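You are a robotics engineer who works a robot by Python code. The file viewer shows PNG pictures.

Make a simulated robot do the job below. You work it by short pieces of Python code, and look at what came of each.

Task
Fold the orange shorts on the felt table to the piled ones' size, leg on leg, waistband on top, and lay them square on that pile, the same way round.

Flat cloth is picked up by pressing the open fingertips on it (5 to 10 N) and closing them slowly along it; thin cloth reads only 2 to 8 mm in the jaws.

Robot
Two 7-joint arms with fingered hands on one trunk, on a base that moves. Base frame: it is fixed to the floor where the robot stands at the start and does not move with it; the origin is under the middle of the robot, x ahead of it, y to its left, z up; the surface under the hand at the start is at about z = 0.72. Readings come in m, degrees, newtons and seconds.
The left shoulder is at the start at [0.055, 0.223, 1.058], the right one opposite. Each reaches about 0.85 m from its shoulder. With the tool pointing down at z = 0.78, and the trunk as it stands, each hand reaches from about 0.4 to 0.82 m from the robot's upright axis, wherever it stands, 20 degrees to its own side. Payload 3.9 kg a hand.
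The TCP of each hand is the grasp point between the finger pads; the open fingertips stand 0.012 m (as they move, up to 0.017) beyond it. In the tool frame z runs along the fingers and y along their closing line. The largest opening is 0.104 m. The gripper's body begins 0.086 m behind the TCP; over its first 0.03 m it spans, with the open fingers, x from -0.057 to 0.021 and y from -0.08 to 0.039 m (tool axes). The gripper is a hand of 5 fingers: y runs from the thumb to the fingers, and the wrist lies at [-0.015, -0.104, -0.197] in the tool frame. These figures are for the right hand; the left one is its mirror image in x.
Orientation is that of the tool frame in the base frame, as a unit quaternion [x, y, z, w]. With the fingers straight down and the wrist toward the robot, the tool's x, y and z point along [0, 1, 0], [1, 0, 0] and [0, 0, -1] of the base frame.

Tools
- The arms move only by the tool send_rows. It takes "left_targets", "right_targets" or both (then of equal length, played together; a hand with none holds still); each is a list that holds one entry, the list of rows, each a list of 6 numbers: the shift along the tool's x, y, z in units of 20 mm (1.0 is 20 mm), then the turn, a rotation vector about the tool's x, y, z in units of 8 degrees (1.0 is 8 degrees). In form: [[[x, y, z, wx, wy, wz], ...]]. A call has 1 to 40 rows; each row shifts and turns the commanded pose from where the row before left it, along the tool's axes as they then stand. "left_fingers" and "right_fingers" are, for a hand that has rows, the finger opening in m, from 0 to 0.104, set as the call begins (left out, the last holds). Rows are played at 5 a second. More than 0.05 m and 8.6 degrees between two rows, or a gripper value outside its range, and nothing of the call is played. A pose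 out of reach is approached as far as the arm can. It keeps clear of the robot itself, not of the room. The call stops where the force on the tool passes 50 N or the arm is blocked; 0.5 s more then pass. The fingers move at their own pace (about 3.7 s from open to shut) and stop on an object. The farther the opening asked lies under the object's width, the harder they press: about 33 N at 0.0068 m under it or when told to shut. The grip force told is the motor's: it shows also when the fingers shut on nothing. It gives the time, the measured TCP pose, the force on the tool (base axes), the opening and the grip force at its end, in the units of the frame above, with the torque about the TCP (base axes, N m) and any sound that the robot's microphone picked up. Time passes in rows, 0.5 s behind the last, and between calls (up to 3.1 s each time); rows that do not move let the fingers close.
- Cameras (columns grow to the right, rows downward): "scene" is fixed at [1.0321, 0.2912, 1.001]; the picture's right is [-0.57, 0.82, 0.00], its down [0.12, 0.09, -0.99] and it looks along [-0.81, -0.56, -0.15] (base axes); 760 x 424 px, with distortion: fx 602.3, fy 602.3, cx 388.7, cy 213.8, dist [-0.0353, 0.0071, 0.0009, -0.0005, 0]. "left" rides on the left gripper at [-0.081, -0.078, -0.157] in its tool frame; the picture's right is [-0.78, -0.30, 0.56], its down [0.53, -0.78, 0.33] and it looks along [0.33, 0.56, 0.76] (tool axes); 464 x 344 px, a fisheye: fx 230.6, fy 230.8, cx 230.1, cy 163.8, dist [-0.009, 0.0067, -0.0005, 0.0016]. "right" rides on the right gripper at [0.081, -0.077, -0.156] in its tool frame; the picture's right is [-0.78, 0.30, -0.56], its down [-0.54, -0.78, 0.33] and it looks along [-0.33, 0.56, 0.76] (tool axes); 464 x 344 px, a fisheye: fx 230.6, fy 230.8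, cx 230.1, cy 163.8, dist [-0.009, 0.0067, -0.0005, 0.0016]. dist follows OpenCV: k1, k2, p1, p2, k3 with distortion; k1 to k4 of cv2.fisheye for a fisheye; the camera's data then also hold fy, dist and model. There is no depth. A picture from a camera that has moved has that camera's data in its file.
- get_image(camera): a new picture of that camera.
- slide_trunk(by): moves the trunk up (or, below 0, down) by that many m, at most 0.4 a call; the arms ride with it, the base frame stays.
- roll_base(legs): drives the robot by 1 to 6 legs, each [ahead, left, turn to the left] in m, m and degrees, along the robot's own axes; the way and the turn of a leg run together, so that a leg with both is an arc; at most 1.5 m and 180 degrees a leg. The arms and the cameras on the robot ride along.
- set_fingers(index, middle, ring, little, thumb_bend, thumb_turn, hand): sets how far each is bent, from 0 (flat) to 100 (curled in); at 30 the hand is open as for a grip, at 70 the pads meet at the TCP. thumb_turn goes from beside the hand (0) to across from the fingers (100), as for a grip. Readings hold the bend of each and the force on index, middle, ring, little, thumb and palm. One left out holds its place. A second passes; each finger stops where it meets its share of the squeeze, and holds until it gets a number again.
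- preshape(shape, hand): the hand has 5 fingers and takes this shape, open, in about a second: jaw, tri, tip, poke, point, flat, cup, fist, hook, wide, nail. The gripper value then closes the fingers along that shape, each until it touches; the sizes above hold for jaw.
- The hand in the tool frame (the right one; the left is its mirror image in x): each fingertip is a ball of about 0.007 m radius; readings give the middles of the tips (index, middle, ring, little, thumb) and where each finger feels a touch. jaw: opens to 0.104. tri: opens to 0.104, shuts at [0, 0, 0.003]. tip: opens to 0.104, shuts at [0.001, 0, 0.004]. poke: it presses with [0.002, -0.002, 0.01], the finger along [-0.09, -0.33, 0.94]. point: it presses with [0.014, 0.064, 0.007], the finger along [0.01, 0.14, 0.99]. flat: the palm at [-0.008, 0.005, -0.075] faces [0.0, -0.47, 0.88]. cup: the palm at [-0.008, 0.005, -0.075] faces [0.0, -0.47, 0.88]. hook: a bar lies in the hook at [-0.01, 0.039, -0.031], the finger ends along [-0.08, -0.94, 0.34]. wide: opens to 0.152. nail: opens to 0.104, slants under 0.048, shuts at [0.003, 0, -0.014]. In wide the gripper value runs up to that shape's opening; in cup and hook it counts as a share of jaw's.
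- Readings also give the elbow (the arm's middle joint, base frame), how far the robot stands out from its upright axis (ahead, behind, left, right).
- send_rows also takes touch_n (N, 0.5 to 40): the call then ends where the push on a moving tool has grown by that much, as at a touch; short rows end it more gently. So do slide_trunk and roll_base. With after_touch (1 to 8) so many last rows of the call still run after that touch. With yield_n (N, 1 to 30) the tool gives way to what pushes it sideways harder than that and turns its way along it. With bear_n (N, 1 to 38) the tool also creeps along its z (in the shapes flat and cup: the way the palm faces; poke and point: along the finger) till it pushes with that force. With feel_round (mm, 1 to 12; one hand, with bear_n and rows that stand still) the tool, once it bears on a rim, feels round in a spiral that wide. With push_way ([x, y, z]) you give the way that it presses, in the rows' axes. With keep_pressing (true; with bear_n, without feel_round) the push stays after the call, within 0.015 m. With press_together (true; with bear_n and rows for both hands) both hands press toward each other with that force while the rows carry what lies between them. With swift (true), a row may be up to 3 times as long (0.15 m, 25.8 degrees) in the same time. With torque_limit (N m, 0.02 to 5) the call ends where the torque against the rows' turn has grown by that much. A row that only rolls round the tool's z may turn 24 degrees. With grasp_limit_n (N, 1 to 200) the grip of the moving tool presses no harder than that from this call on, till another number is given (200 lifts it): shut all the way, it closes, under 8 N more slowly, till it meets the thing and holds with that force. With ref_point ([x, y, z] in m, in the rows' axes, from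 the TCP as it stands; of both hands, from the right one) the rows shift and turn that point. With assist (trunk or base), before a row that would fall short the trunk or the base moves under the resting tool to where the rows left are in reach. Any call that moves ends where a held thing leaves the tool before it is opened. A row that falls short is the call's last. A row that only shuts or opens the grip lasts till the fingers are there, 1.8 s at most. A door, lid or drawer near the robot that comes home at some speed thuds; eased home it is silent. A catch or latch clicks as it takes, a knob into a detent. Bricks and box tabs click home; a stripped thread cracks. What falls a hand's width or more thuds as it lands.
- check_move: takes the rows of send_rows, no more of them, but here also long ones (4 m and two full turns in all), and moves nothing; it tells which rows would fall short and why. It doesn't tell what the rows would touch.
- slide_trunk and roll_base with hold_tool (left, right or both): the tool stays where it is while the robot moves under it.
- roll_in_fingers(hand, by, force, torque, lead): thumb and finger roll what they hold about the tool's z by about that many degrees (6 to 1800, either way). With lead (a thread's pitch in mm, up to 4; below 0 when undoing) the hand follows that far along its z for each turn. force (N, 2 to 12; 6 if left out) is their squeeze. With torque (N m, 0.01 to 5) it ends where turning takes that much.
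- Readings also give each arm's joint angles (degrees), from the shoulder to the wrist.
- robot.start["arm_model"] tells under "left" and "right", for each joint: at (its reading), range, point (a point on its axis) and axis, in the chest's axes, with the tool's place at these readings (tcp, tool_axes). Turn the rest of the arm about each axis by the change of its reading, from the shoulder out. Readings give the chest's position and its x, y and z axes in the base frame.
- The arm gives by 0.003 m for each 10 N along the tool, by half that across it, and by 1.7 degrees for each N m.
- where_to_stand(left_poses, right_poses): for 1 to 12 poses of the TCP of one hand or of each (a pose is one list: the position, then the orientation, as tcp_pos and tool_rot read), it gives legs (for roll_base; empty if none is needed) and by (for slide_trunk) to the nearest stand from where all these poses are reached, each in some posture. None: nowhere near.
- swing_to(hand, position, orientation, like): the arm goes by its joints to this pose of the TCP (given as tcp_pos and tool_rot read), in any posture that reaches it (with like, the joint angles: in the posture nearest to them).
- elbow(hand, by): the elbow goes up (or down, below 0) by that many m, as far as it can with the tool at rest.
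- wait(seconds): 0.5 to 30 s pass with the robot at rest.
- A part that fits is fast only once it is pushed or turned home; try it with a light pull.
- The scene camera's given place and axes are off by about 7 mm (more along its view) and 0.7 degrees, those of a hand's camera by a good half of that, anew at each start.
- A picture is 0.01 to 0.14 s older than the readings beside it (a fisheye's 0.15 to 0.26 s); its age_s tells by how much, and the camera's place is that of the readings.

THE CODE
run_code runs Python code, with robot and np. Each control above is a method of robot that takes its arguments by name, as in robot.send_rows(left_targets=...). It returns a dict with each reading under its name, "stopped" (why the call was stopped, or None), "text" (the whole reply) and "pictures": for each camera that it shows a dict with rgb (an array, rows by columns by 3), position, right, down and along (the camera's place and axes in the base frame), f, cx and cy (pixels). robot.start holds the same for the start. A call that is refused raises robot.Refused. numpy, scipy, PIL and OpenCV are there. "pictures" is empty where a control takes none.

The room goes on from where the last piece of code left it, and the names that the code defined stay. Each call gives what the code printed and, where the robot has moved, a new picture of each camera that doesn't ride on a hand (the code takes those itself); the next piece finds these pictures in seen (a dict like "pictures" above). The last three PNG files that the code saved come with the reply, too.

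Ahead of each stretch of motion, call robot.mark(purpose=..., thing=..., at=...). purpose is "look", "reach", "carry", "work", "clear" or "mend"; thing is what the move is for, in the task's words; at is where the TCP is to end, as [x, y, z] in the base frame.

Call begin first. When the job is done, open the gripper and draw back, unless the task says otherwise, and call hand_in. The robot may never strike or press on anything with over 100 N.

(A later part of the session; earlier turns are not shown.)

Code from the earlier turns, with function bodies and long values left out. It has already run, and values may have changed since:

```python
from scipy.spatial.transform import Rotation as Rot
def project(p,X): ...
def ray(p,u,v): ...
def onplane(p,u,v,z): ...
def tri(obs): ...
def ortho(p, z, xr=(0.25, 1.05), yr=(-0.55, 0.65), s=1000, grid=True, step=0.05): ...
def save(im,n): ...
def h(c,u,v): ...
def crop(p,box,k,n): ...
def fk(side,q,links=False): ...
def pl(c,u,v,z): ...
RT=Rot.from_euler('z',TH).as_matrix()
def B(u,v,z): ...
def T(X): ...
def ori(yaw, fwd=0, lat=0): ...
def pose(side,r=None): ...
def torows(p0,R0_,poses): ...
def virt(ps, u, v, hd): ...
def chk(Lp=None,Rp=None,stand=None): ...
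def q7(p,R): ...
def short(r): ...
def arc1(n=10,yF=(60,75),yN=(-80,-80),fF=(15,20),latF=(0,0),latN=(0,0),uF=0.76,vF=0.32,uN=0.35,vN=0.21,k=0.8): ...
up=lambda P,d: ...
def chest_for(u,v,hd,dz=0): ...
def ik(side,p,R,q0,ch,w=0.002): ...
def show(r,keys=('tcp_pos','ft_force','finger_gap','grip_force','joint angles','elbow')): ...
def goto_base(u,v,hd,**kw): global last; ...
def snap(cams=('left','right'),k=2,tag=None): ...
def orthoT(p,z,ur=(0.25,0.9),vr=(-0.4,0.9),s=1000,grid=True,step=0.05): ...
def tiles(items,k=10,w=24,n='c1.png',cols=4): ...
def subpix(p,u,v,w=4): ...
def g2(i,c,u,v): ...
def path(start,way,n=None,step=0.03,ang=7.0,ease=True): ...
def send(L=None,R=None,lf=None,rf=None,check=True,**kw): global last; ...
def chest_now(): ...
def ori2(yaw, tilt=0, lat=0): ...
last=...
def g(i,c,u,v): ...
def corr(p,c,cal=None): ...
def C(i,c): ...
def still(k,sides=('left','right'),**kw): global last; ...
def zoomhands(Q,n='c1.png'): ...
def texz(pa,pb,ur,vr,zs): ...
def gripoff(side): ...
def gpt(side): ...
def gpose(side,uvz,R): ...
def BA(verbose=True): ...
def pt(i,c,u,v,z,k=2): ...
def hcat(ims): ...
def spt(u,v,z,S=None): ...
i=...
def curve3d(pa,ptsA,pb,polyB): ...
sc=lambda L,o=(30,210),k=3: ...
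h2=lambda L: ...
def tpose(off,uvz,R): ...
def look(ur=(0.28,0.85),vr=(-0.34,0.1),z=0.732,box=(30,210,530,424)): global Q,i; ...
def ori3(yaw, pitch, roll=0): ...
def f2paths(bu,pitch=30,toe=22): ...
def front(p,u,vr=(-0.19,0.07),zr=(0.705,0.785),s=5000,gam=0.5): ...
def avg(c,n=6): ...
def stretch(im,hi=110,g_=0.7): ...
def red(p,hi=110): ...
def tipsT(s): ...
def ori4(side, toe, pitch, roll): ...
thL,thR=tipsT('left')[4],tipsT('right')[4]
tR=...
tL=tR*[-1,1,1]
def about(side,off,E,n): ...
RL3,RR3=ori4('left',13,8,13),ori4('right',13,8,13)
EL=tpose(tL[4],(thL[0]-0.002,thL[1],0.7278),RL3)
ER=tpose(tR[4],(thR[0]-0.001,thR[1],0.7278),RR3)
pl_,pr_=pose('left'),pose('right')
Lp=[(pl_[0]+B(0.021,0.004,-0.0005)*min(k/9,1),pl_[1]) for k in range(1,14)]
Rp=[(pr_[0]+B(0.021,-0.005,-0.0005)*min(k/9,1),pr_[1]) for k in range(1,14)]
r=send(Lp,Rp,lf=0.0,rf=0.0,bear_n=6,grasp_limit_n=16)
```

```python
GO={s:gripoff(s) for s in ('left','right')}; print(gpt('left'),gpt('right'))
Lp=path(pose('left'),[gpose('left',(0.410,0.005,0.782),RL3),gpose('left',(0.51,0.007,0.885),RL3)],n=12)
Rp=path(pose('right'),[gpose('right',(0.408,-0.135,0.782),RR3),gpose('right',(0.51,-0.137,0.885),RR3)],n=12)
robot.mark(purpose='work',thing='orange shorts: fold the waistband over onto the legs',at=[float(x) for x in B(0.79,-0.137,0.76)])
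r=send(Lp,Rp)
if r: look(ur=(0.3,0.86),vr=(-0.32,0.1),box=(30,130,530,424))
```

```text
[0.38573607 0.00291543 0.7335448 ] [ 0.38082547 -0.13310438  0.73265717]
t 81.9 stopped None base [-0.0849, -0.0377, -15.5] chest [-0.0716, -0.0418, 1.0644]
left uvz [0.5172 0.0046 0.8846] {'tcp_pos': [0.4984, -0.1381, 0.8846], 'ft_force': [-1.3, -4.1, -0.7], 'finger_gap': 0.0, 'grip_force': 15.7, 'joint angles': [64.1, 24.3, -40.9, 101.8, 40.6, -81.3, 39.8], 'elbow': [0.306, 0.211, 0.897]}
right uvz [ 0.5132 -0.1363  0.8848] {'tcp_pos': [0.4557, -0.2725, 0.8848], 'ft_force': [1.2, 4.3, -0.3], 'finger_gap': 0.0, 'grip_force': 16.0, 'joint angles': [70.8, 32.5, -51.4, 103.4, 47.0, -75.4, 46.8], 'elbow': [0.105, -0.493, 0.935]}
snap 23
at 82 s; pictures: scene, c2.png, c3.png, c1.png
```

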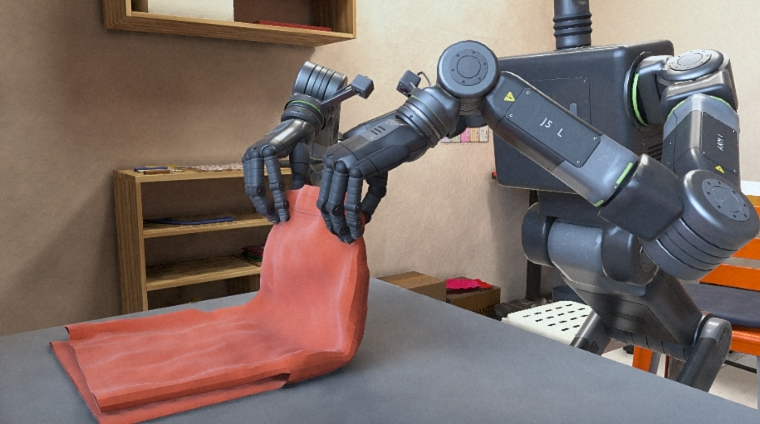

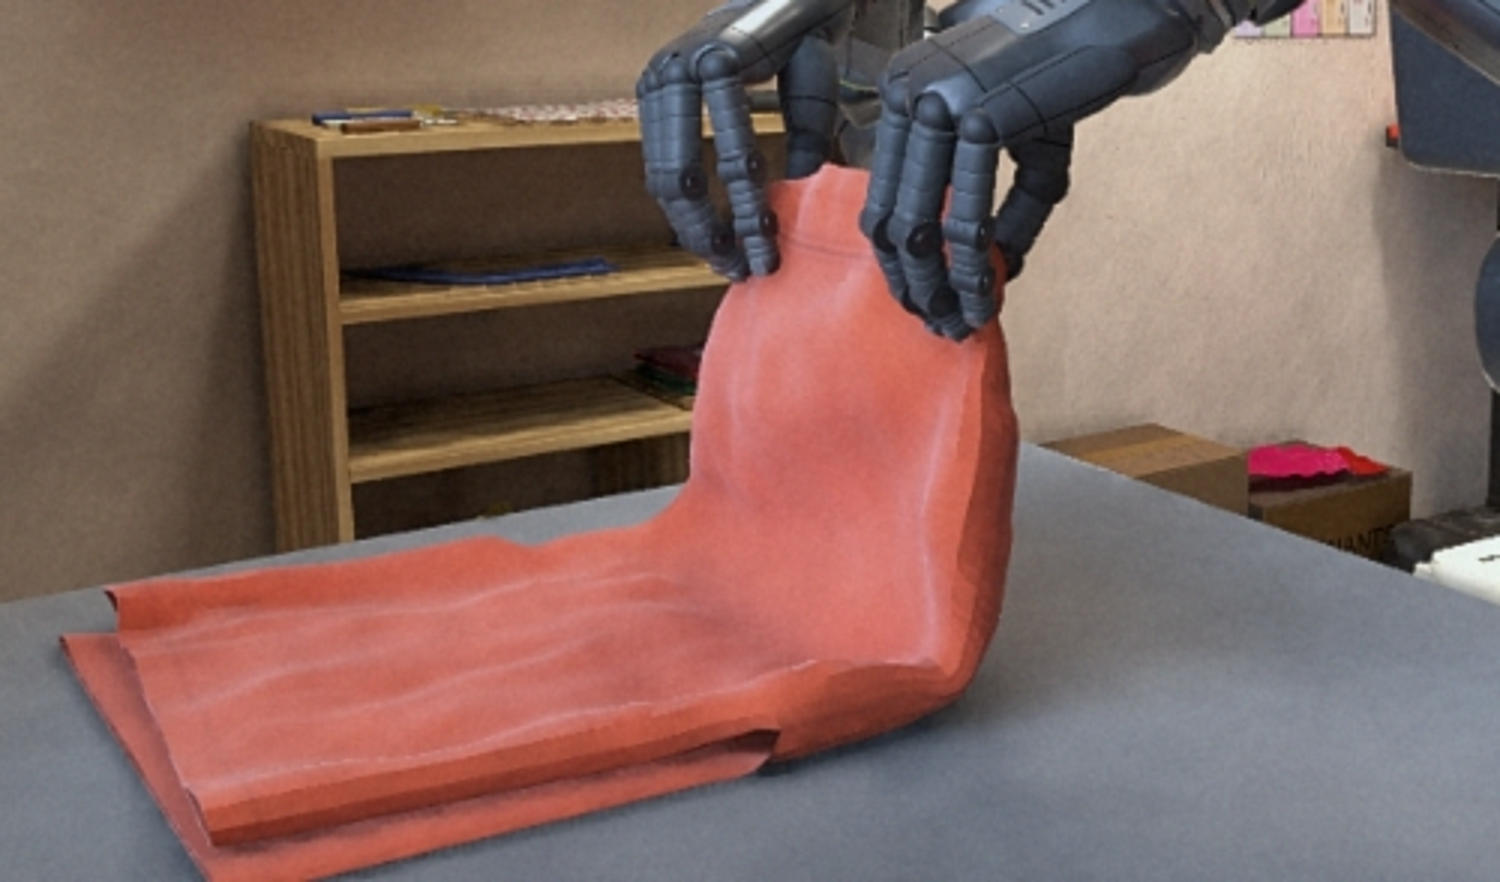

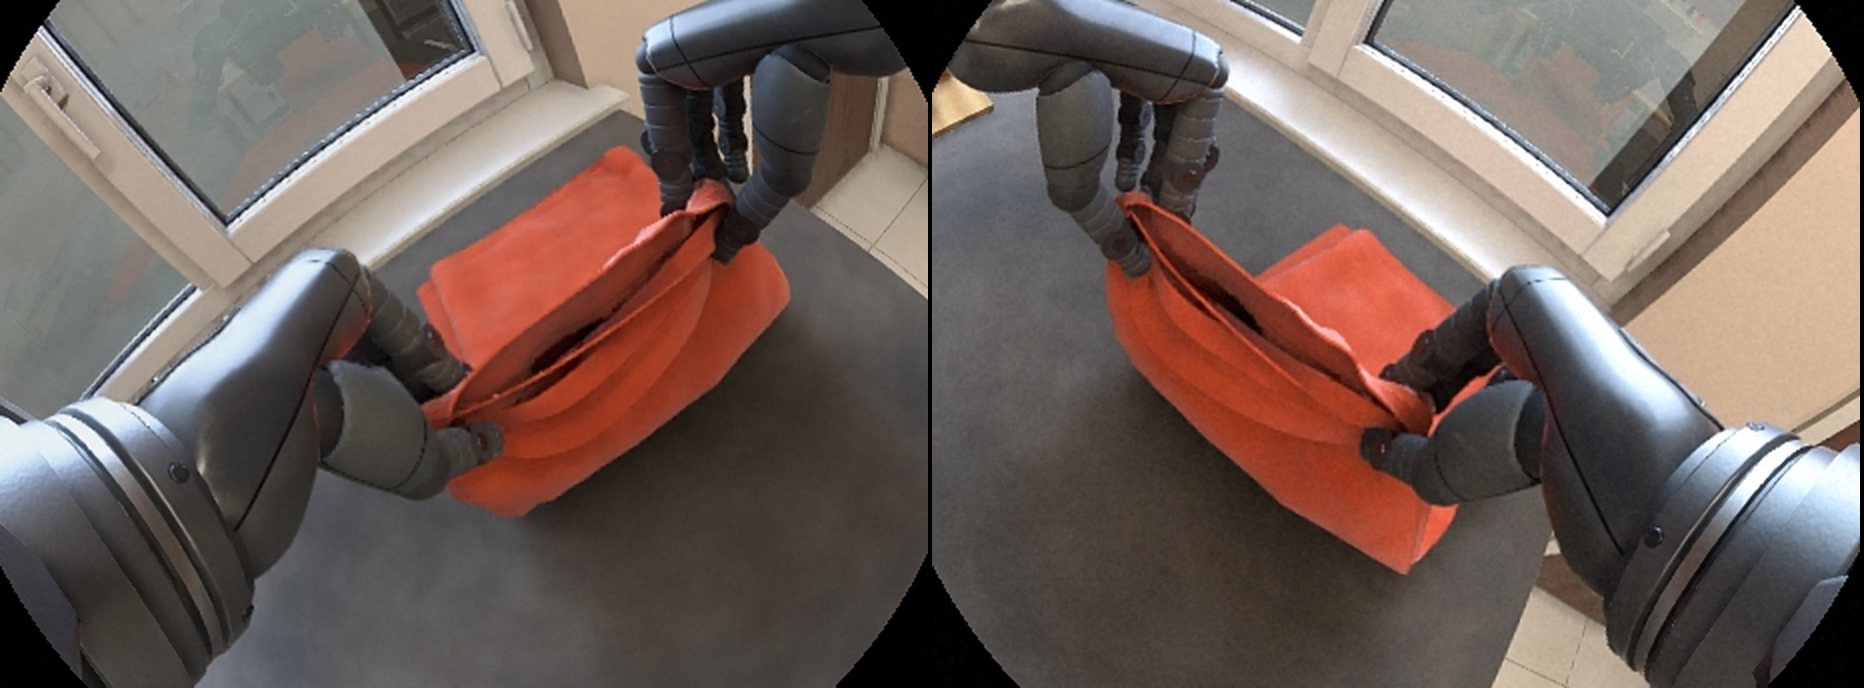

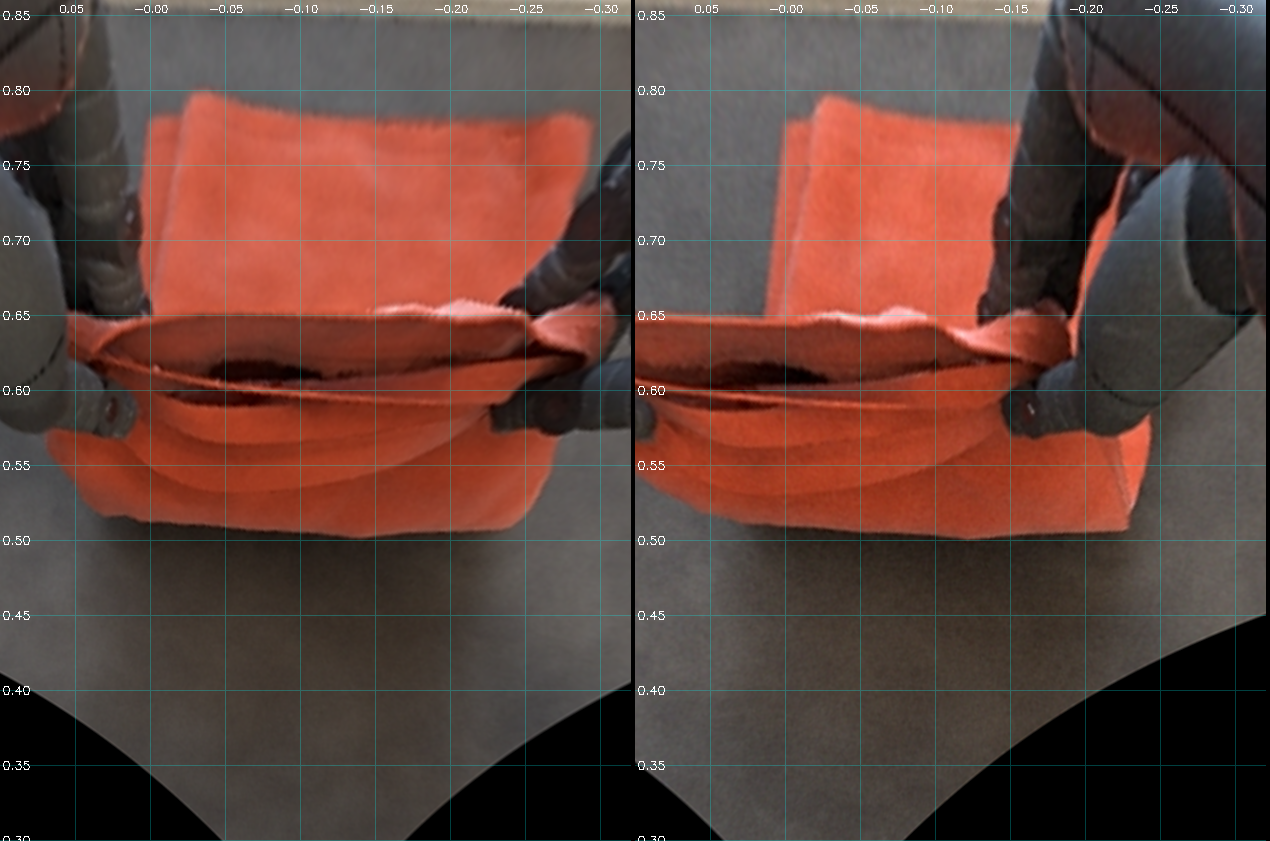

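```python
robot.mark(purpose='work',thing='orange shorts: fold the waistband over onto the legs',at=[float(x) for x in B(0.79,-0.137,0.76)])
b0=T(list(last['robot x, y, heading'][:2])+[0]); print(b0)
r=goto_base(b0[0]+0.135,b0[1],16+last['robot x, y, heading'][2]); show(r); print(gpt('left'),gpt('right'))
look(ur=(0.4,0.86),vr=(-0.32,0.1),box=(30,130,530,424))
```

```text
[-0.07121959 -0.05964118  0.        ]
leg [ 0.135 -0.001  0.   ]
t 84.2 stopped None base [0.0384, -0.074, -15.7] chest [0.0564, -0.0794, 1.0645]
left uvz [0.6508 0.0037 0.8848] {'tcp_pos': [0.6266, -0.1758, 0.8848], 'ft_force': [-1.5, -3.5, -0.4], 'finger_gap': 0.0, 'grip_force': 16.5, 'joint angles': [64.2, 24.2, -41.0, 101.6, 40.7, -81.5, 39.7], 'elbow': [0.435, 0.173, 0.898]}
right uvz [ 0.6465 -0.1371  0.8847] {'tcp_pos': [0.5837, -0.31, 0.8847], 'ft_force': [1.1, 4.2, -0.4], 'finger_gap': 0.0, 'grip_force': 16.5, 'joint angles': [70.6, 32.6, -51.3, 103.5, 47.0, -75.2, 46.8], 'elbow': [0.233, -0.531, 0.935]}
[0.64390278 0.0058298  0.88021981] [ 0.64404736 -0.13771533  0.88028371]
snap 24
at 84 s; pictures: scene, c2.png, c3.png, c1.png
```

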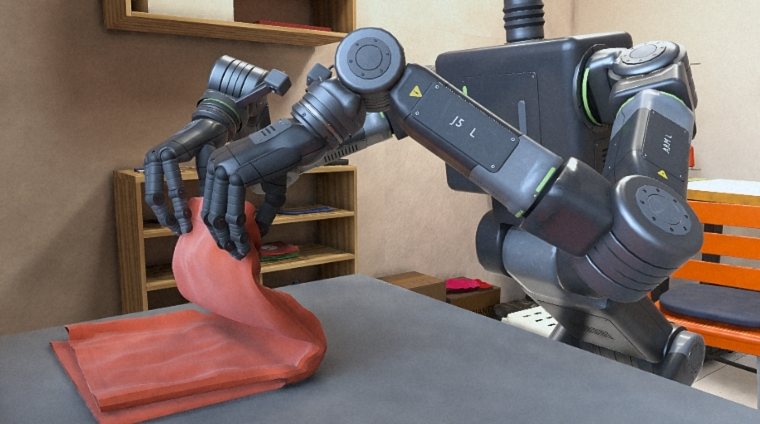

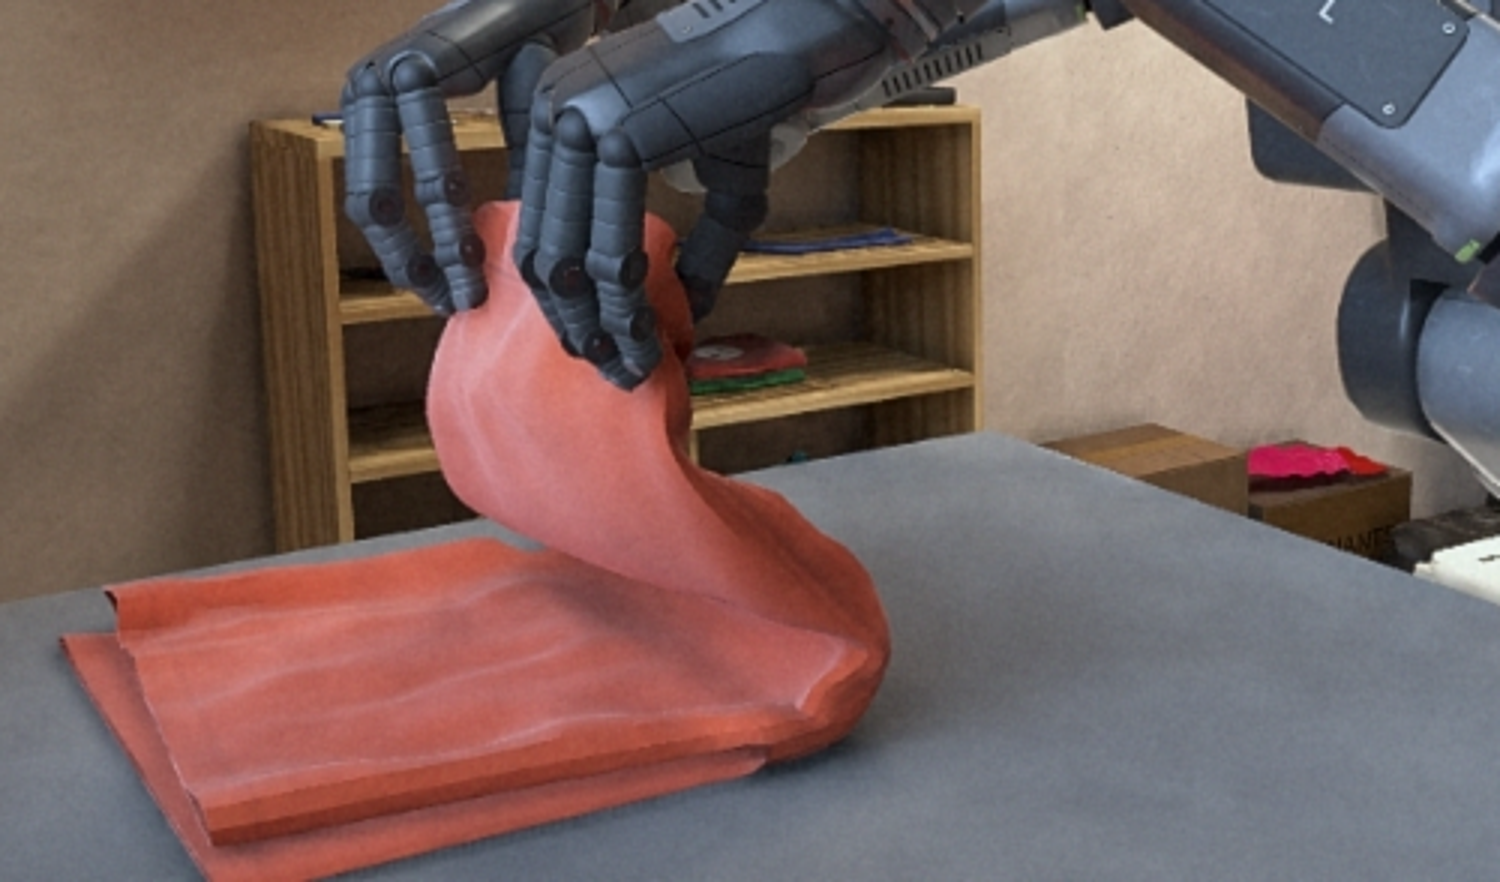

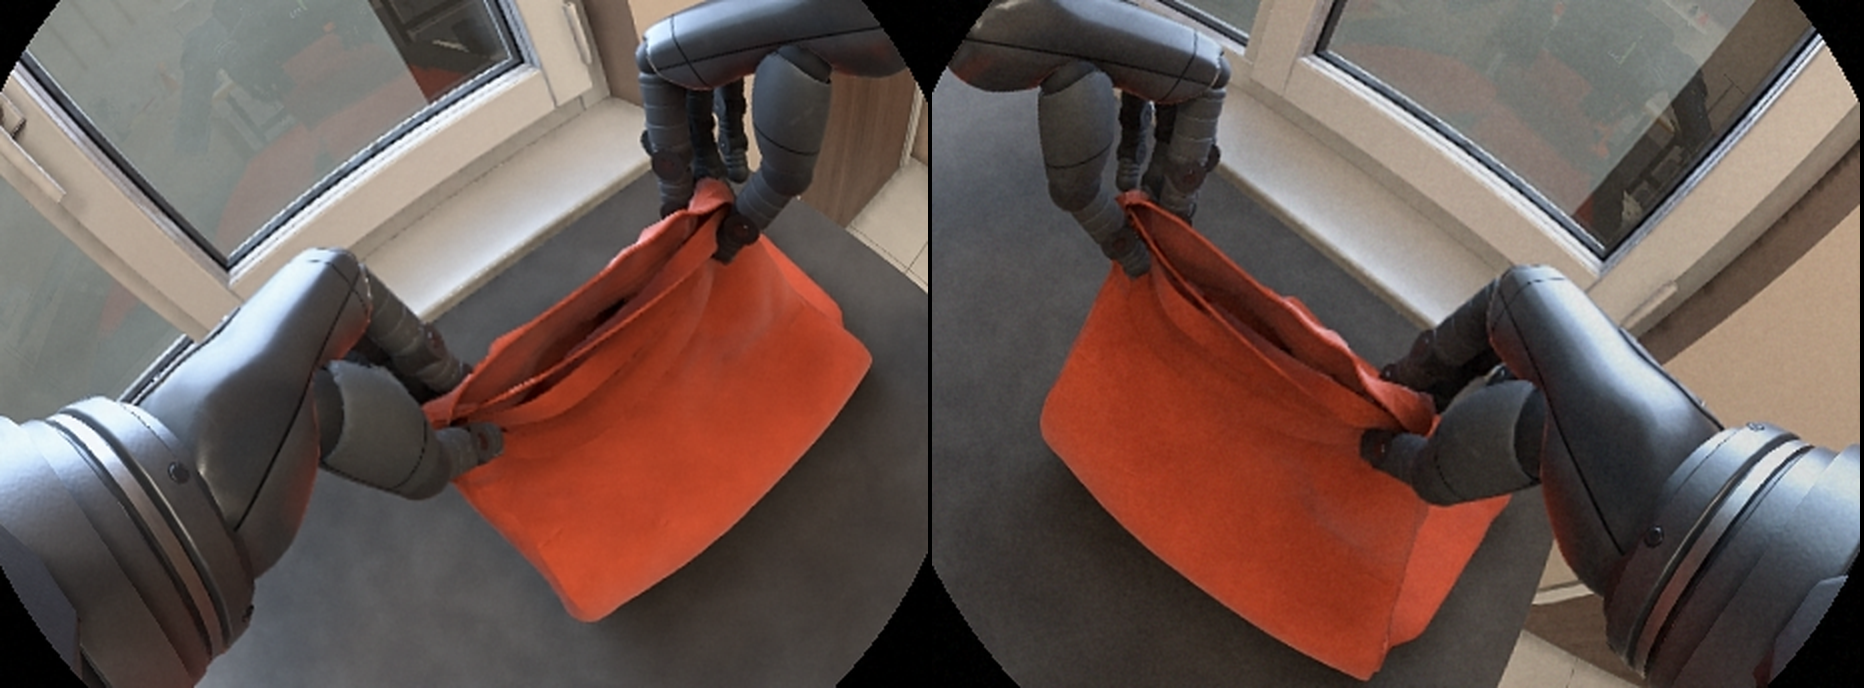

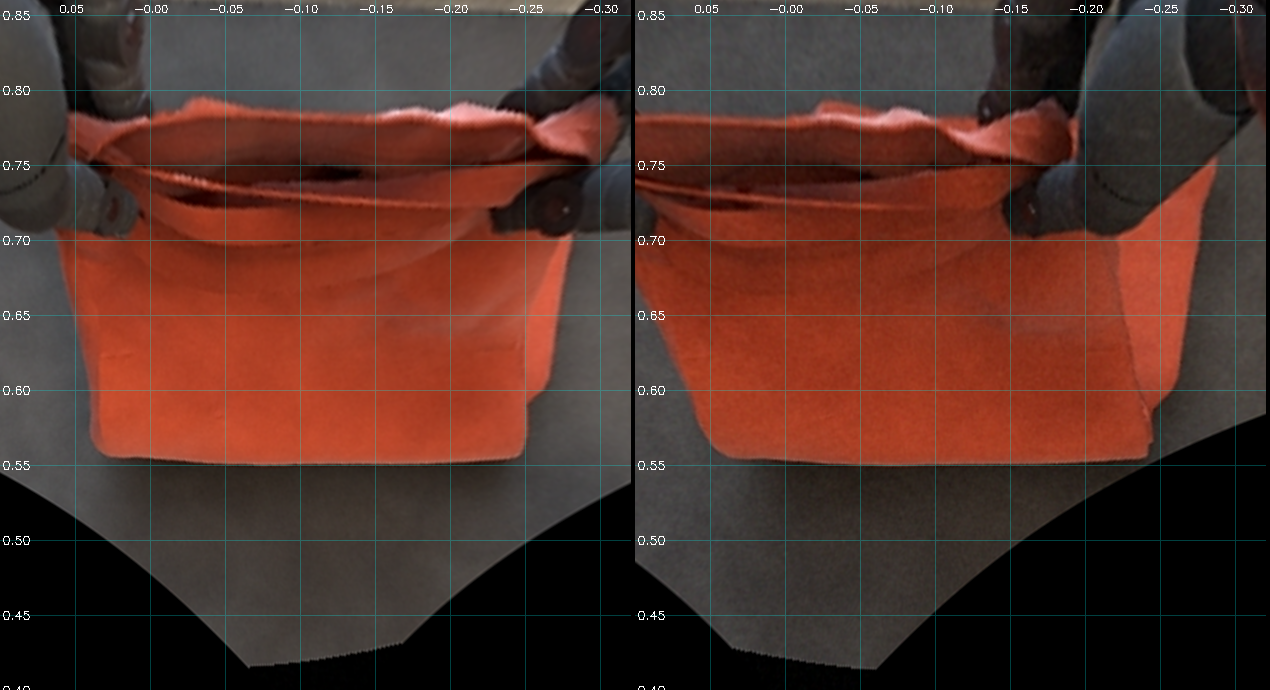

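```python
RL4,RR4=ori4('left',13,5,13),ori4('right',13,5,13)
Lp=path(pose('left'),[gpose('left',(0.705,0.004,0.845),RL3),gpose('left',(0.757,0.004,0.80),RL4),gpose('left',(0.786,0.004,0.760),RL4)],n=13)
Rp=path(pose('right'),[gpose('right',(0.705,-0.136,0.845),RR3),gpose('right',(0.757,-0.136,0.80),RR4),gpose('right',(0.786,-0.136,0.760),RR4)],n=13)
robot.mark(purpose='work',thing='orange shorts: fold the waistband over onto the legs',at=[float(x) for x in Rp[-1][0]])
r=send(Lp,Rp)
if r: look(ur=(0.5,0.9),vr=(-0.32,0.1),z=0.738,box=(10,200,410,424)); print(gpt('left'),gpt('right'))
```

```text
t 87.9 stopped None base [0.0384, -0.074, -15.7] chest [0.0575, -0.0797, 1.0644]
left uvz [0.7925 0.0013 0.7659] {'tcp_pos': [0.7622, -0.2172, 0.7659], 'ft_force': [-0.9, -0.2, 0.0], 'finger_gap': 0.0, 'grip_force': 16.4, 'joint angles': [70.4, 8.8, -42.7, 50.0, 44.0, -54.7, 14.7], 'elbow': [0.445, 0.081, 0.916]}
right uvz [ 0.7882 -0.1345  0.7649] {'tcp_pos': [0.7206, -0.3466, 0.7649], 'ft_force': [-0.1, 0.2, 0.1], 'finger_gap': 0.0, 'grip_force': 15.5, 'joint angles': [72.6, 14.5, -53.0, 53.2, 51.9, -51.7, 18.9], 'elbow': [0.295, -0.448, 0.927]}
snap 25
[0.78548055 0.00345478 0.76162588] [ 0.78556116 -0.13519962  0.7605901 ]
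at 88 s; pictures: scene, c2.png, c3.png, c1.png
```

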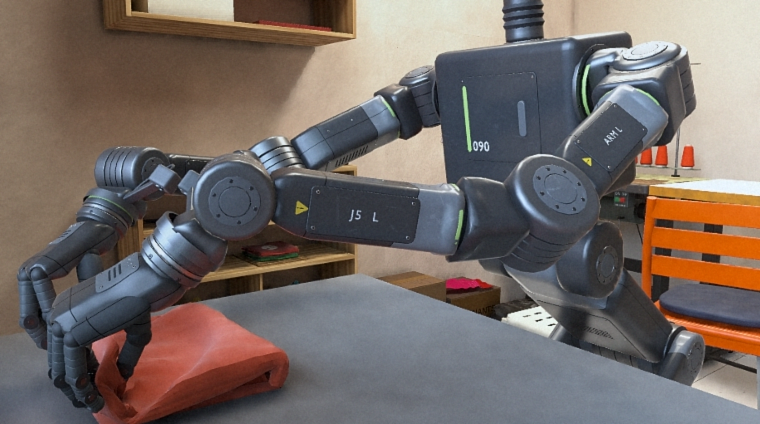

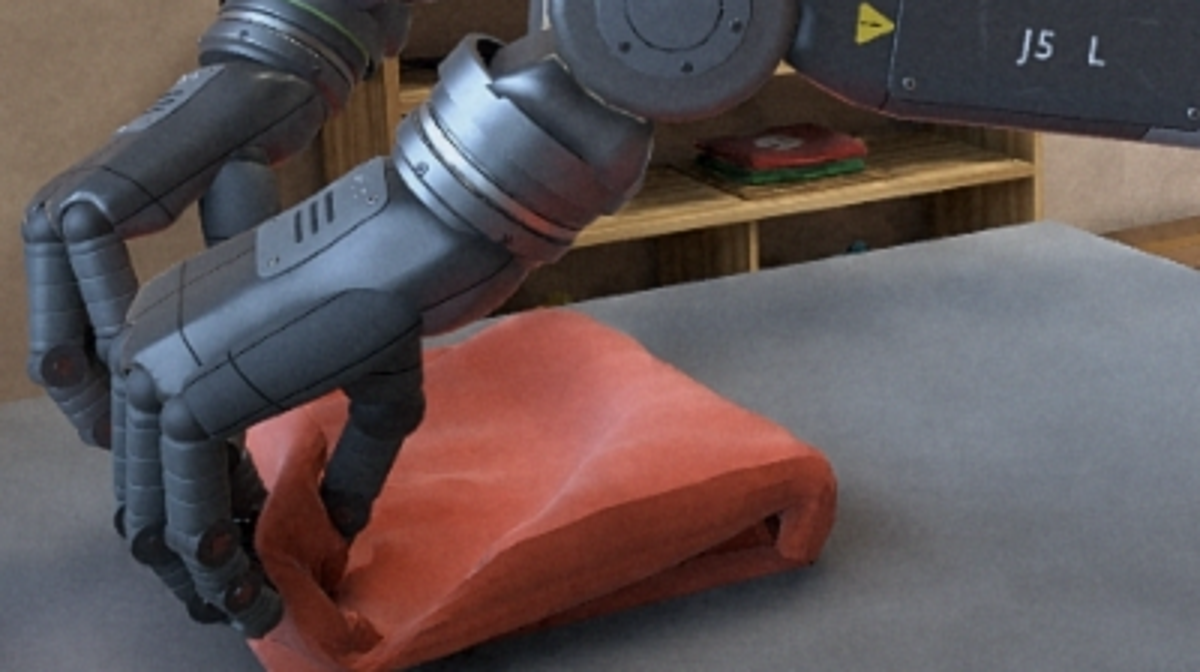

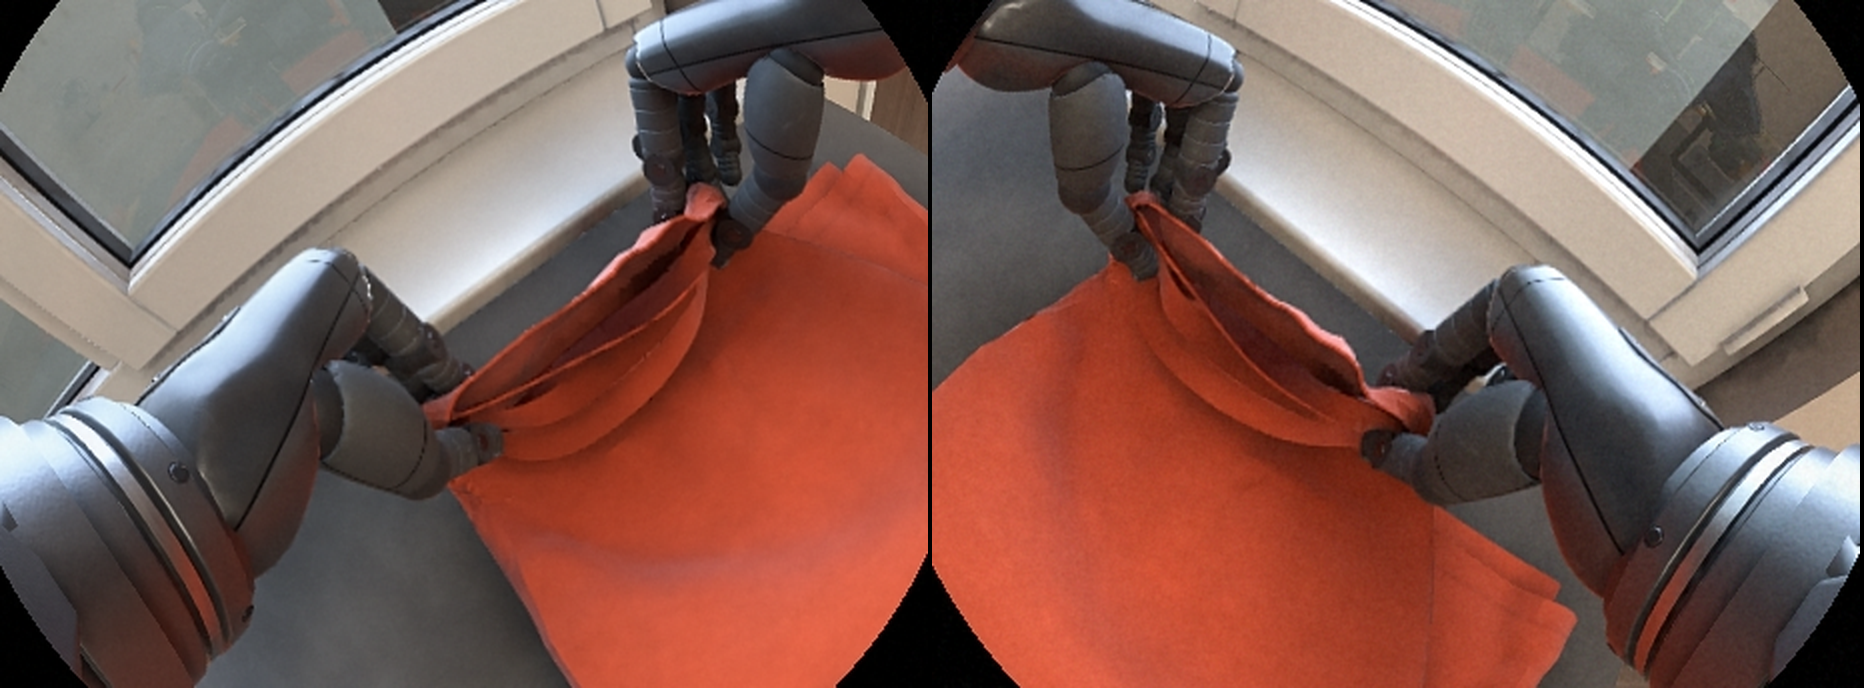

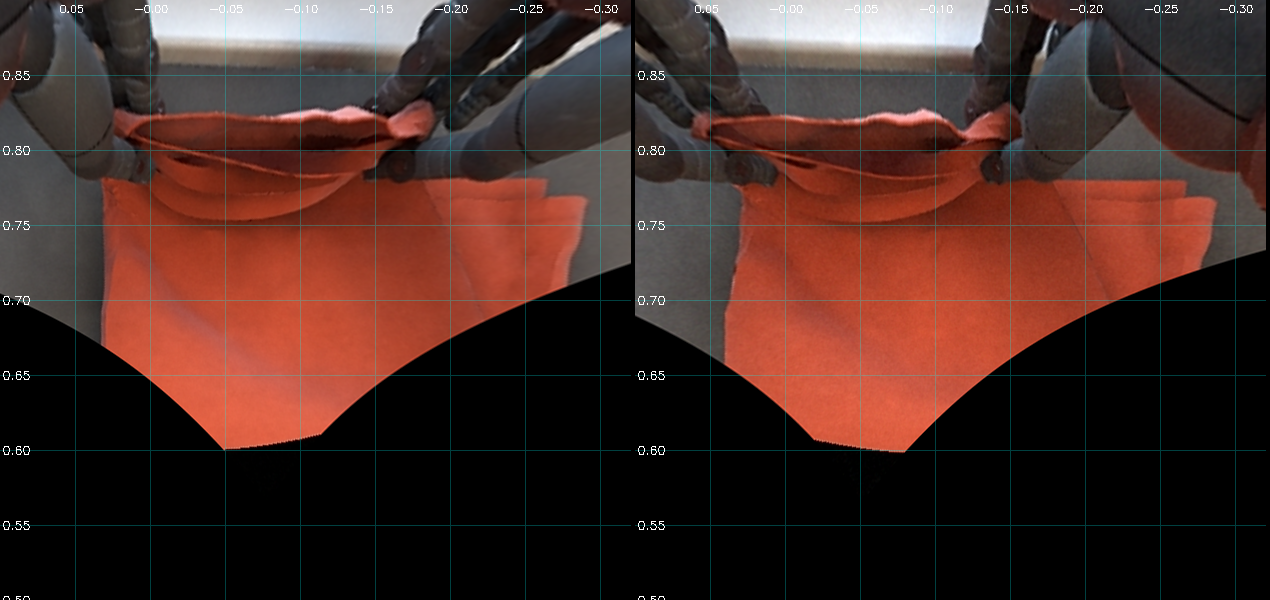

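```python
def onv(p,u,v,vv):
    d=T(ray(p,u,v)); o=T(p['position']); return (o+d*(vv-o[1])/d[1]).round(4)
Sx=C(i,'scene')
for vv in (0.01,0.02,0.03): print('nose left',onv(Sx,288.8,361.5,vv),'top',onv(Sx,280,349,vv),'bottom',onv(Sx,280,387.5,vv))
print('nose right top',onv(Sx,198,303,-0.245), 'along',onv(Sx,240,325,-0.11))
S24=C(24,'scene'); print('earlier nose',onv(S24,326,347,0.02))
# standing strip's top edge
print(T(tri([(C(i,'left'),229.3,200.0),(C(i,'right'),103.5,97.5)])[0]),T(tri([(C(i,'left'),352,92.5),(C(i,'right'),246,198)])[0]))
```

```text
nose left [0.5948 0.01   0.742 ] top [0.6054 0.01   0.7593] bottom [0.6066 0.01   0.7145]
nose left [0.6004 0.02   0.7467] top [0.6109 0.02   0.7636] bottom [0.6121 0.02   0.7197]
nose left [0.6061 0.03   0.7513] top [0.6163 0.03   0.7679] bottom [0.6175 0.03   0.7248]
nose right top [ 0.597  -0.245   0.7494] along [ 0.596  -0.11    0.7525]
earlier nose [0.5515 0.02   0.7518]
[ 0.76931044 -0.0034955   0.80993922] [ 0.78513273 -0.13547483  0.79775847]
at 88 s; pictures: none, as the robot has not moved
```

```python
RL5,RR5=ori4('left',13,30,10),ori4('right',13,30,10)
t6R=np.array([0.0004,-0.0415,0.0022]); t6L=t6R*[-1,1,1]
EL=tpose(t6L,(0.748,0.006,0.762),RL5); ER=tpose(t6R,(0.748,-0.138,0.762),RR5)
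pl_,pr_=pose('left'),pose('right')
Lp=[pl_]*3+path(pl_,[EL],n=9); Rp=[pr_]*3+path(pr_,[ER],n=9)
print(T(EL[0]),T(ER[0]))
robot.mark(purpose='clear',thing='orange shorts, waistband',at=[float(x) for x in ER[0]])
r=send(Lp,Rp,lf=0.066,rf=0.066)
if r: look(ur=(0.5,0.9),vr=(-0.32,0.1),z=0.738,box=(0,200,400,424))
```

```text
[ 0.78217178 -0.00109282  0.78456616] [ 0.78217178 -0.13090718  0.78456616]
t 91.8 stopped None base [0.0384, -0.074, -15.7] chest [0.0573, -0.0796, 1.0639]
left uvz [ 7.823e-01 -3.000e-04  7.842e-01] {'tcp_pos': [0.7519, -0.2159, 0.7842], 'ft_force': [0.3, 1.5, 0.0], 'finger_gap': 0.0655, 'grip_force': 0.1, 'joint angles': [55.4, 16.3, -41.6, 74.3, 22.0, -36.9, 28.3], 'elbow': [0.406, 0.136, 0.85]}
right uvz [ 0.7817 -0.1315  0.7845] {'tcp_pos': [0.7152, -0.3419, 0.7845], 'ft_force': [0.8, 0.0, 0.9], 'finger_gap': 0.0654, 'grip_force': 0.0, 'joint angles': [59.3, 21.9, -50.4, 75.5, 22.2, -34.9, 37.8], 'elbow': [0.239, -0.475, 0.87]}
snap 26
at 92 s; pictures: scene, c2.png, c3.png, c1.png
```

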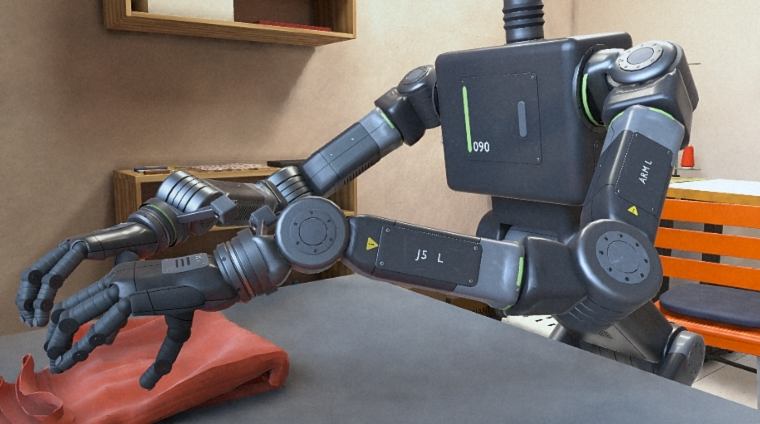

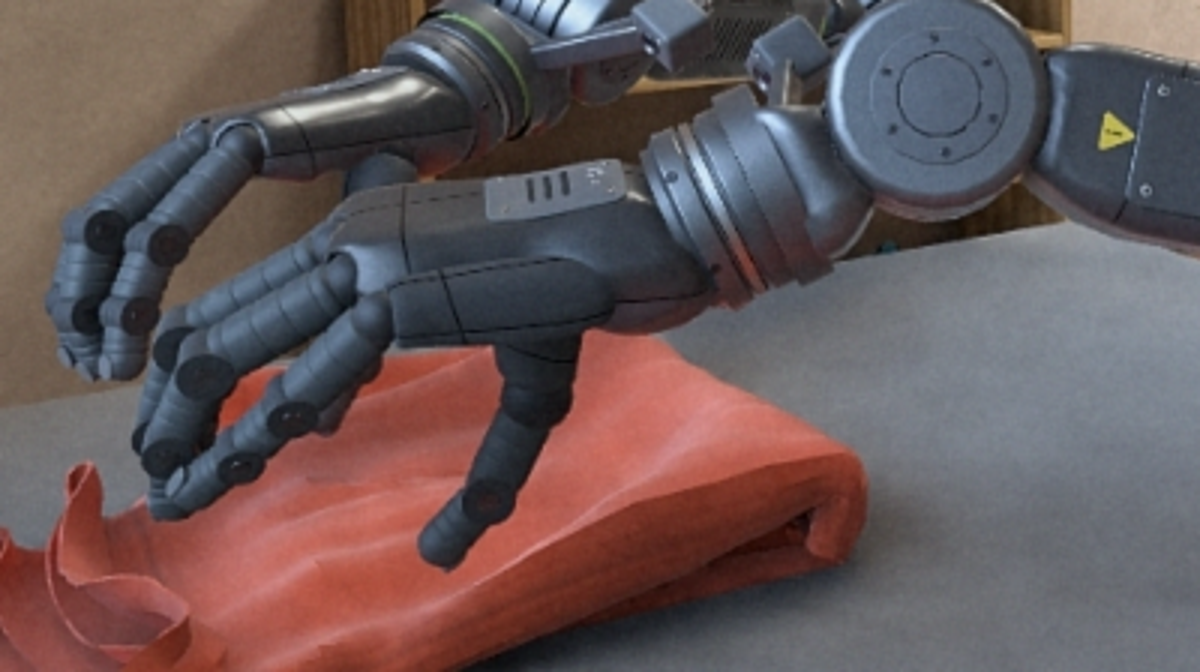

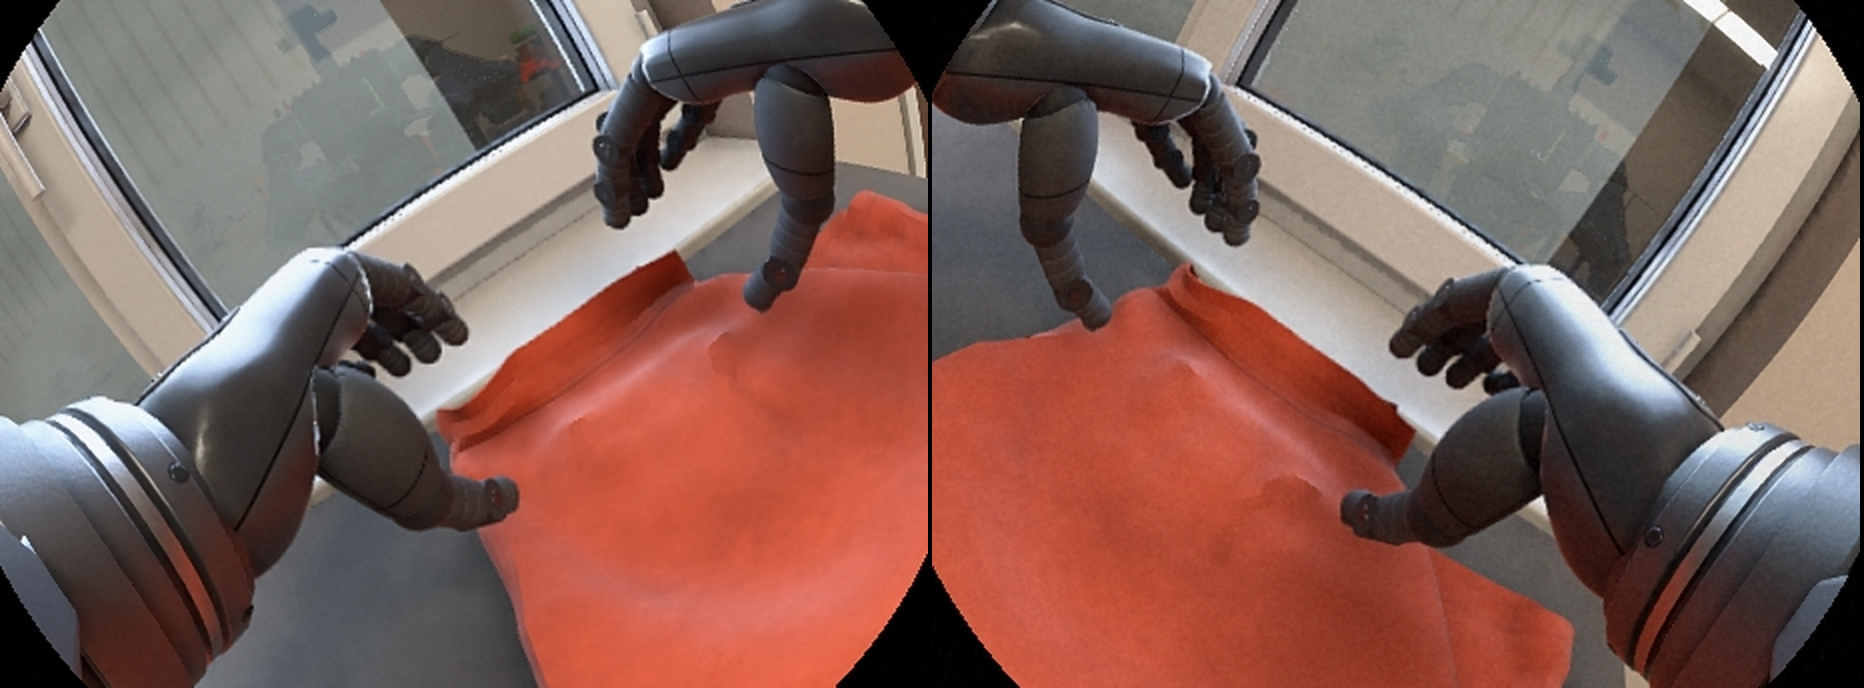

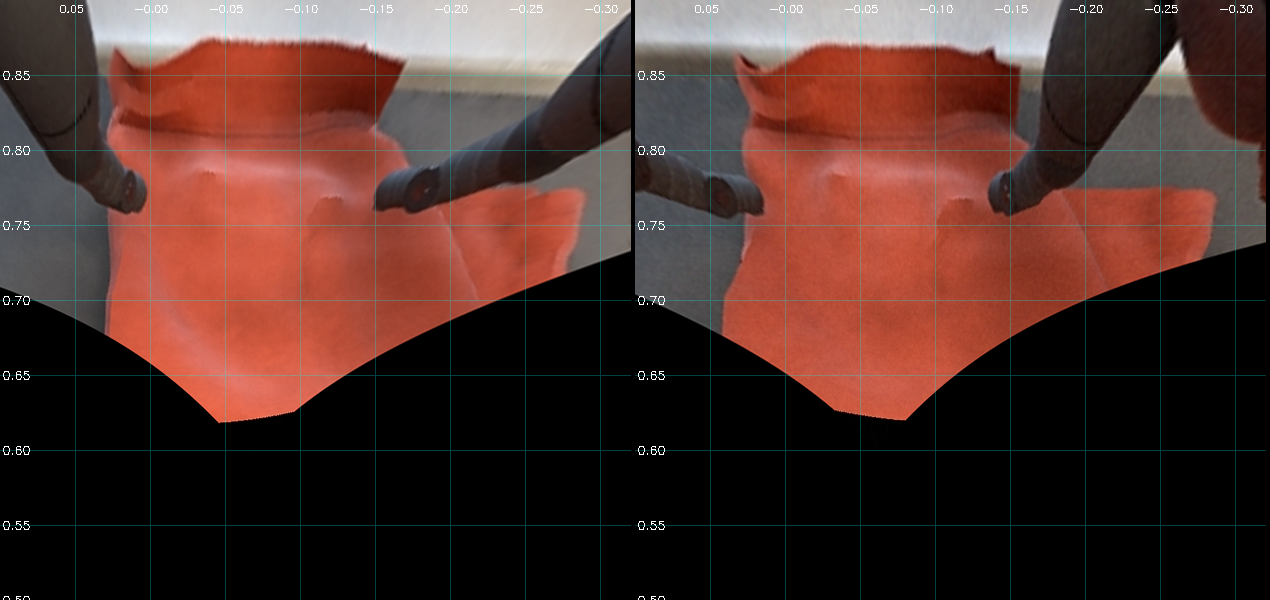

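```python
def th(side,u,z,R):
    return tpose(t6L if side=='left' else t6R,(u,-0.004 if side=='left' else -0.126,z),R)
PP={}
for s,R_ in (('left',RL5),('right',RR5)):
    a=path(pose(s),[th(s,0.785,0.753,R_),th(s,0.815,0.7435,R_),th(s,0.840,0.7355,R_)],n=12)
    PP[s]=a+[a[-1]]*2+path(a[-1],[th(s,0.838,0.77,R_),th(s,0.79,0.815,R_)],n=7)
robot.mark(purpose='work',thing='orange shorts: smooth the waistband down',at=[float(x) for x in PP['right'][11][0]])
r=send(PP['left'],PP['right'])
if r: look(ur=(0.5,0.9),vr=(-0.32,0.1),z=0.738,box=(0,200,400,424))
```

```text
t 96.5 stopped None base [0.0384, -0.074, -15.7] chest [0.0574, -0.0796, 1.0648]
left uvz [ 0.8242 -0.0112  0.8378] {'tcp_pos': [0.7892, -0.2379, 0.8378], 'ft_force': [0.2, 1.6, -0.1], 'finger_gap': 0.0654, 'grip_force': 0.0, 'joint angles': [67.6, 14.5, -48.1, 64.4, 28.8, -36.0, 29.1], 'elbow': [0.442, 0.114, 0.904]}
right uvz [ 0.8242 -0.1193  0.8375] {'tcp_pos': [0.7594, -0.3419, 0.8375], 'ft_force': [0.9, -0.1, 0.8], 'finger_gap': 0.0682, 'grip_force': 0.1, 'joint angles': [72.6, 20.0, -60.1, 65.3, 32.1, -32.0, 38.8], 'elbow': [0.28, -0.474, 0.929]}
snap 27
at 97 s; pictures: scene, c2.png, c3.png, c1.png
```

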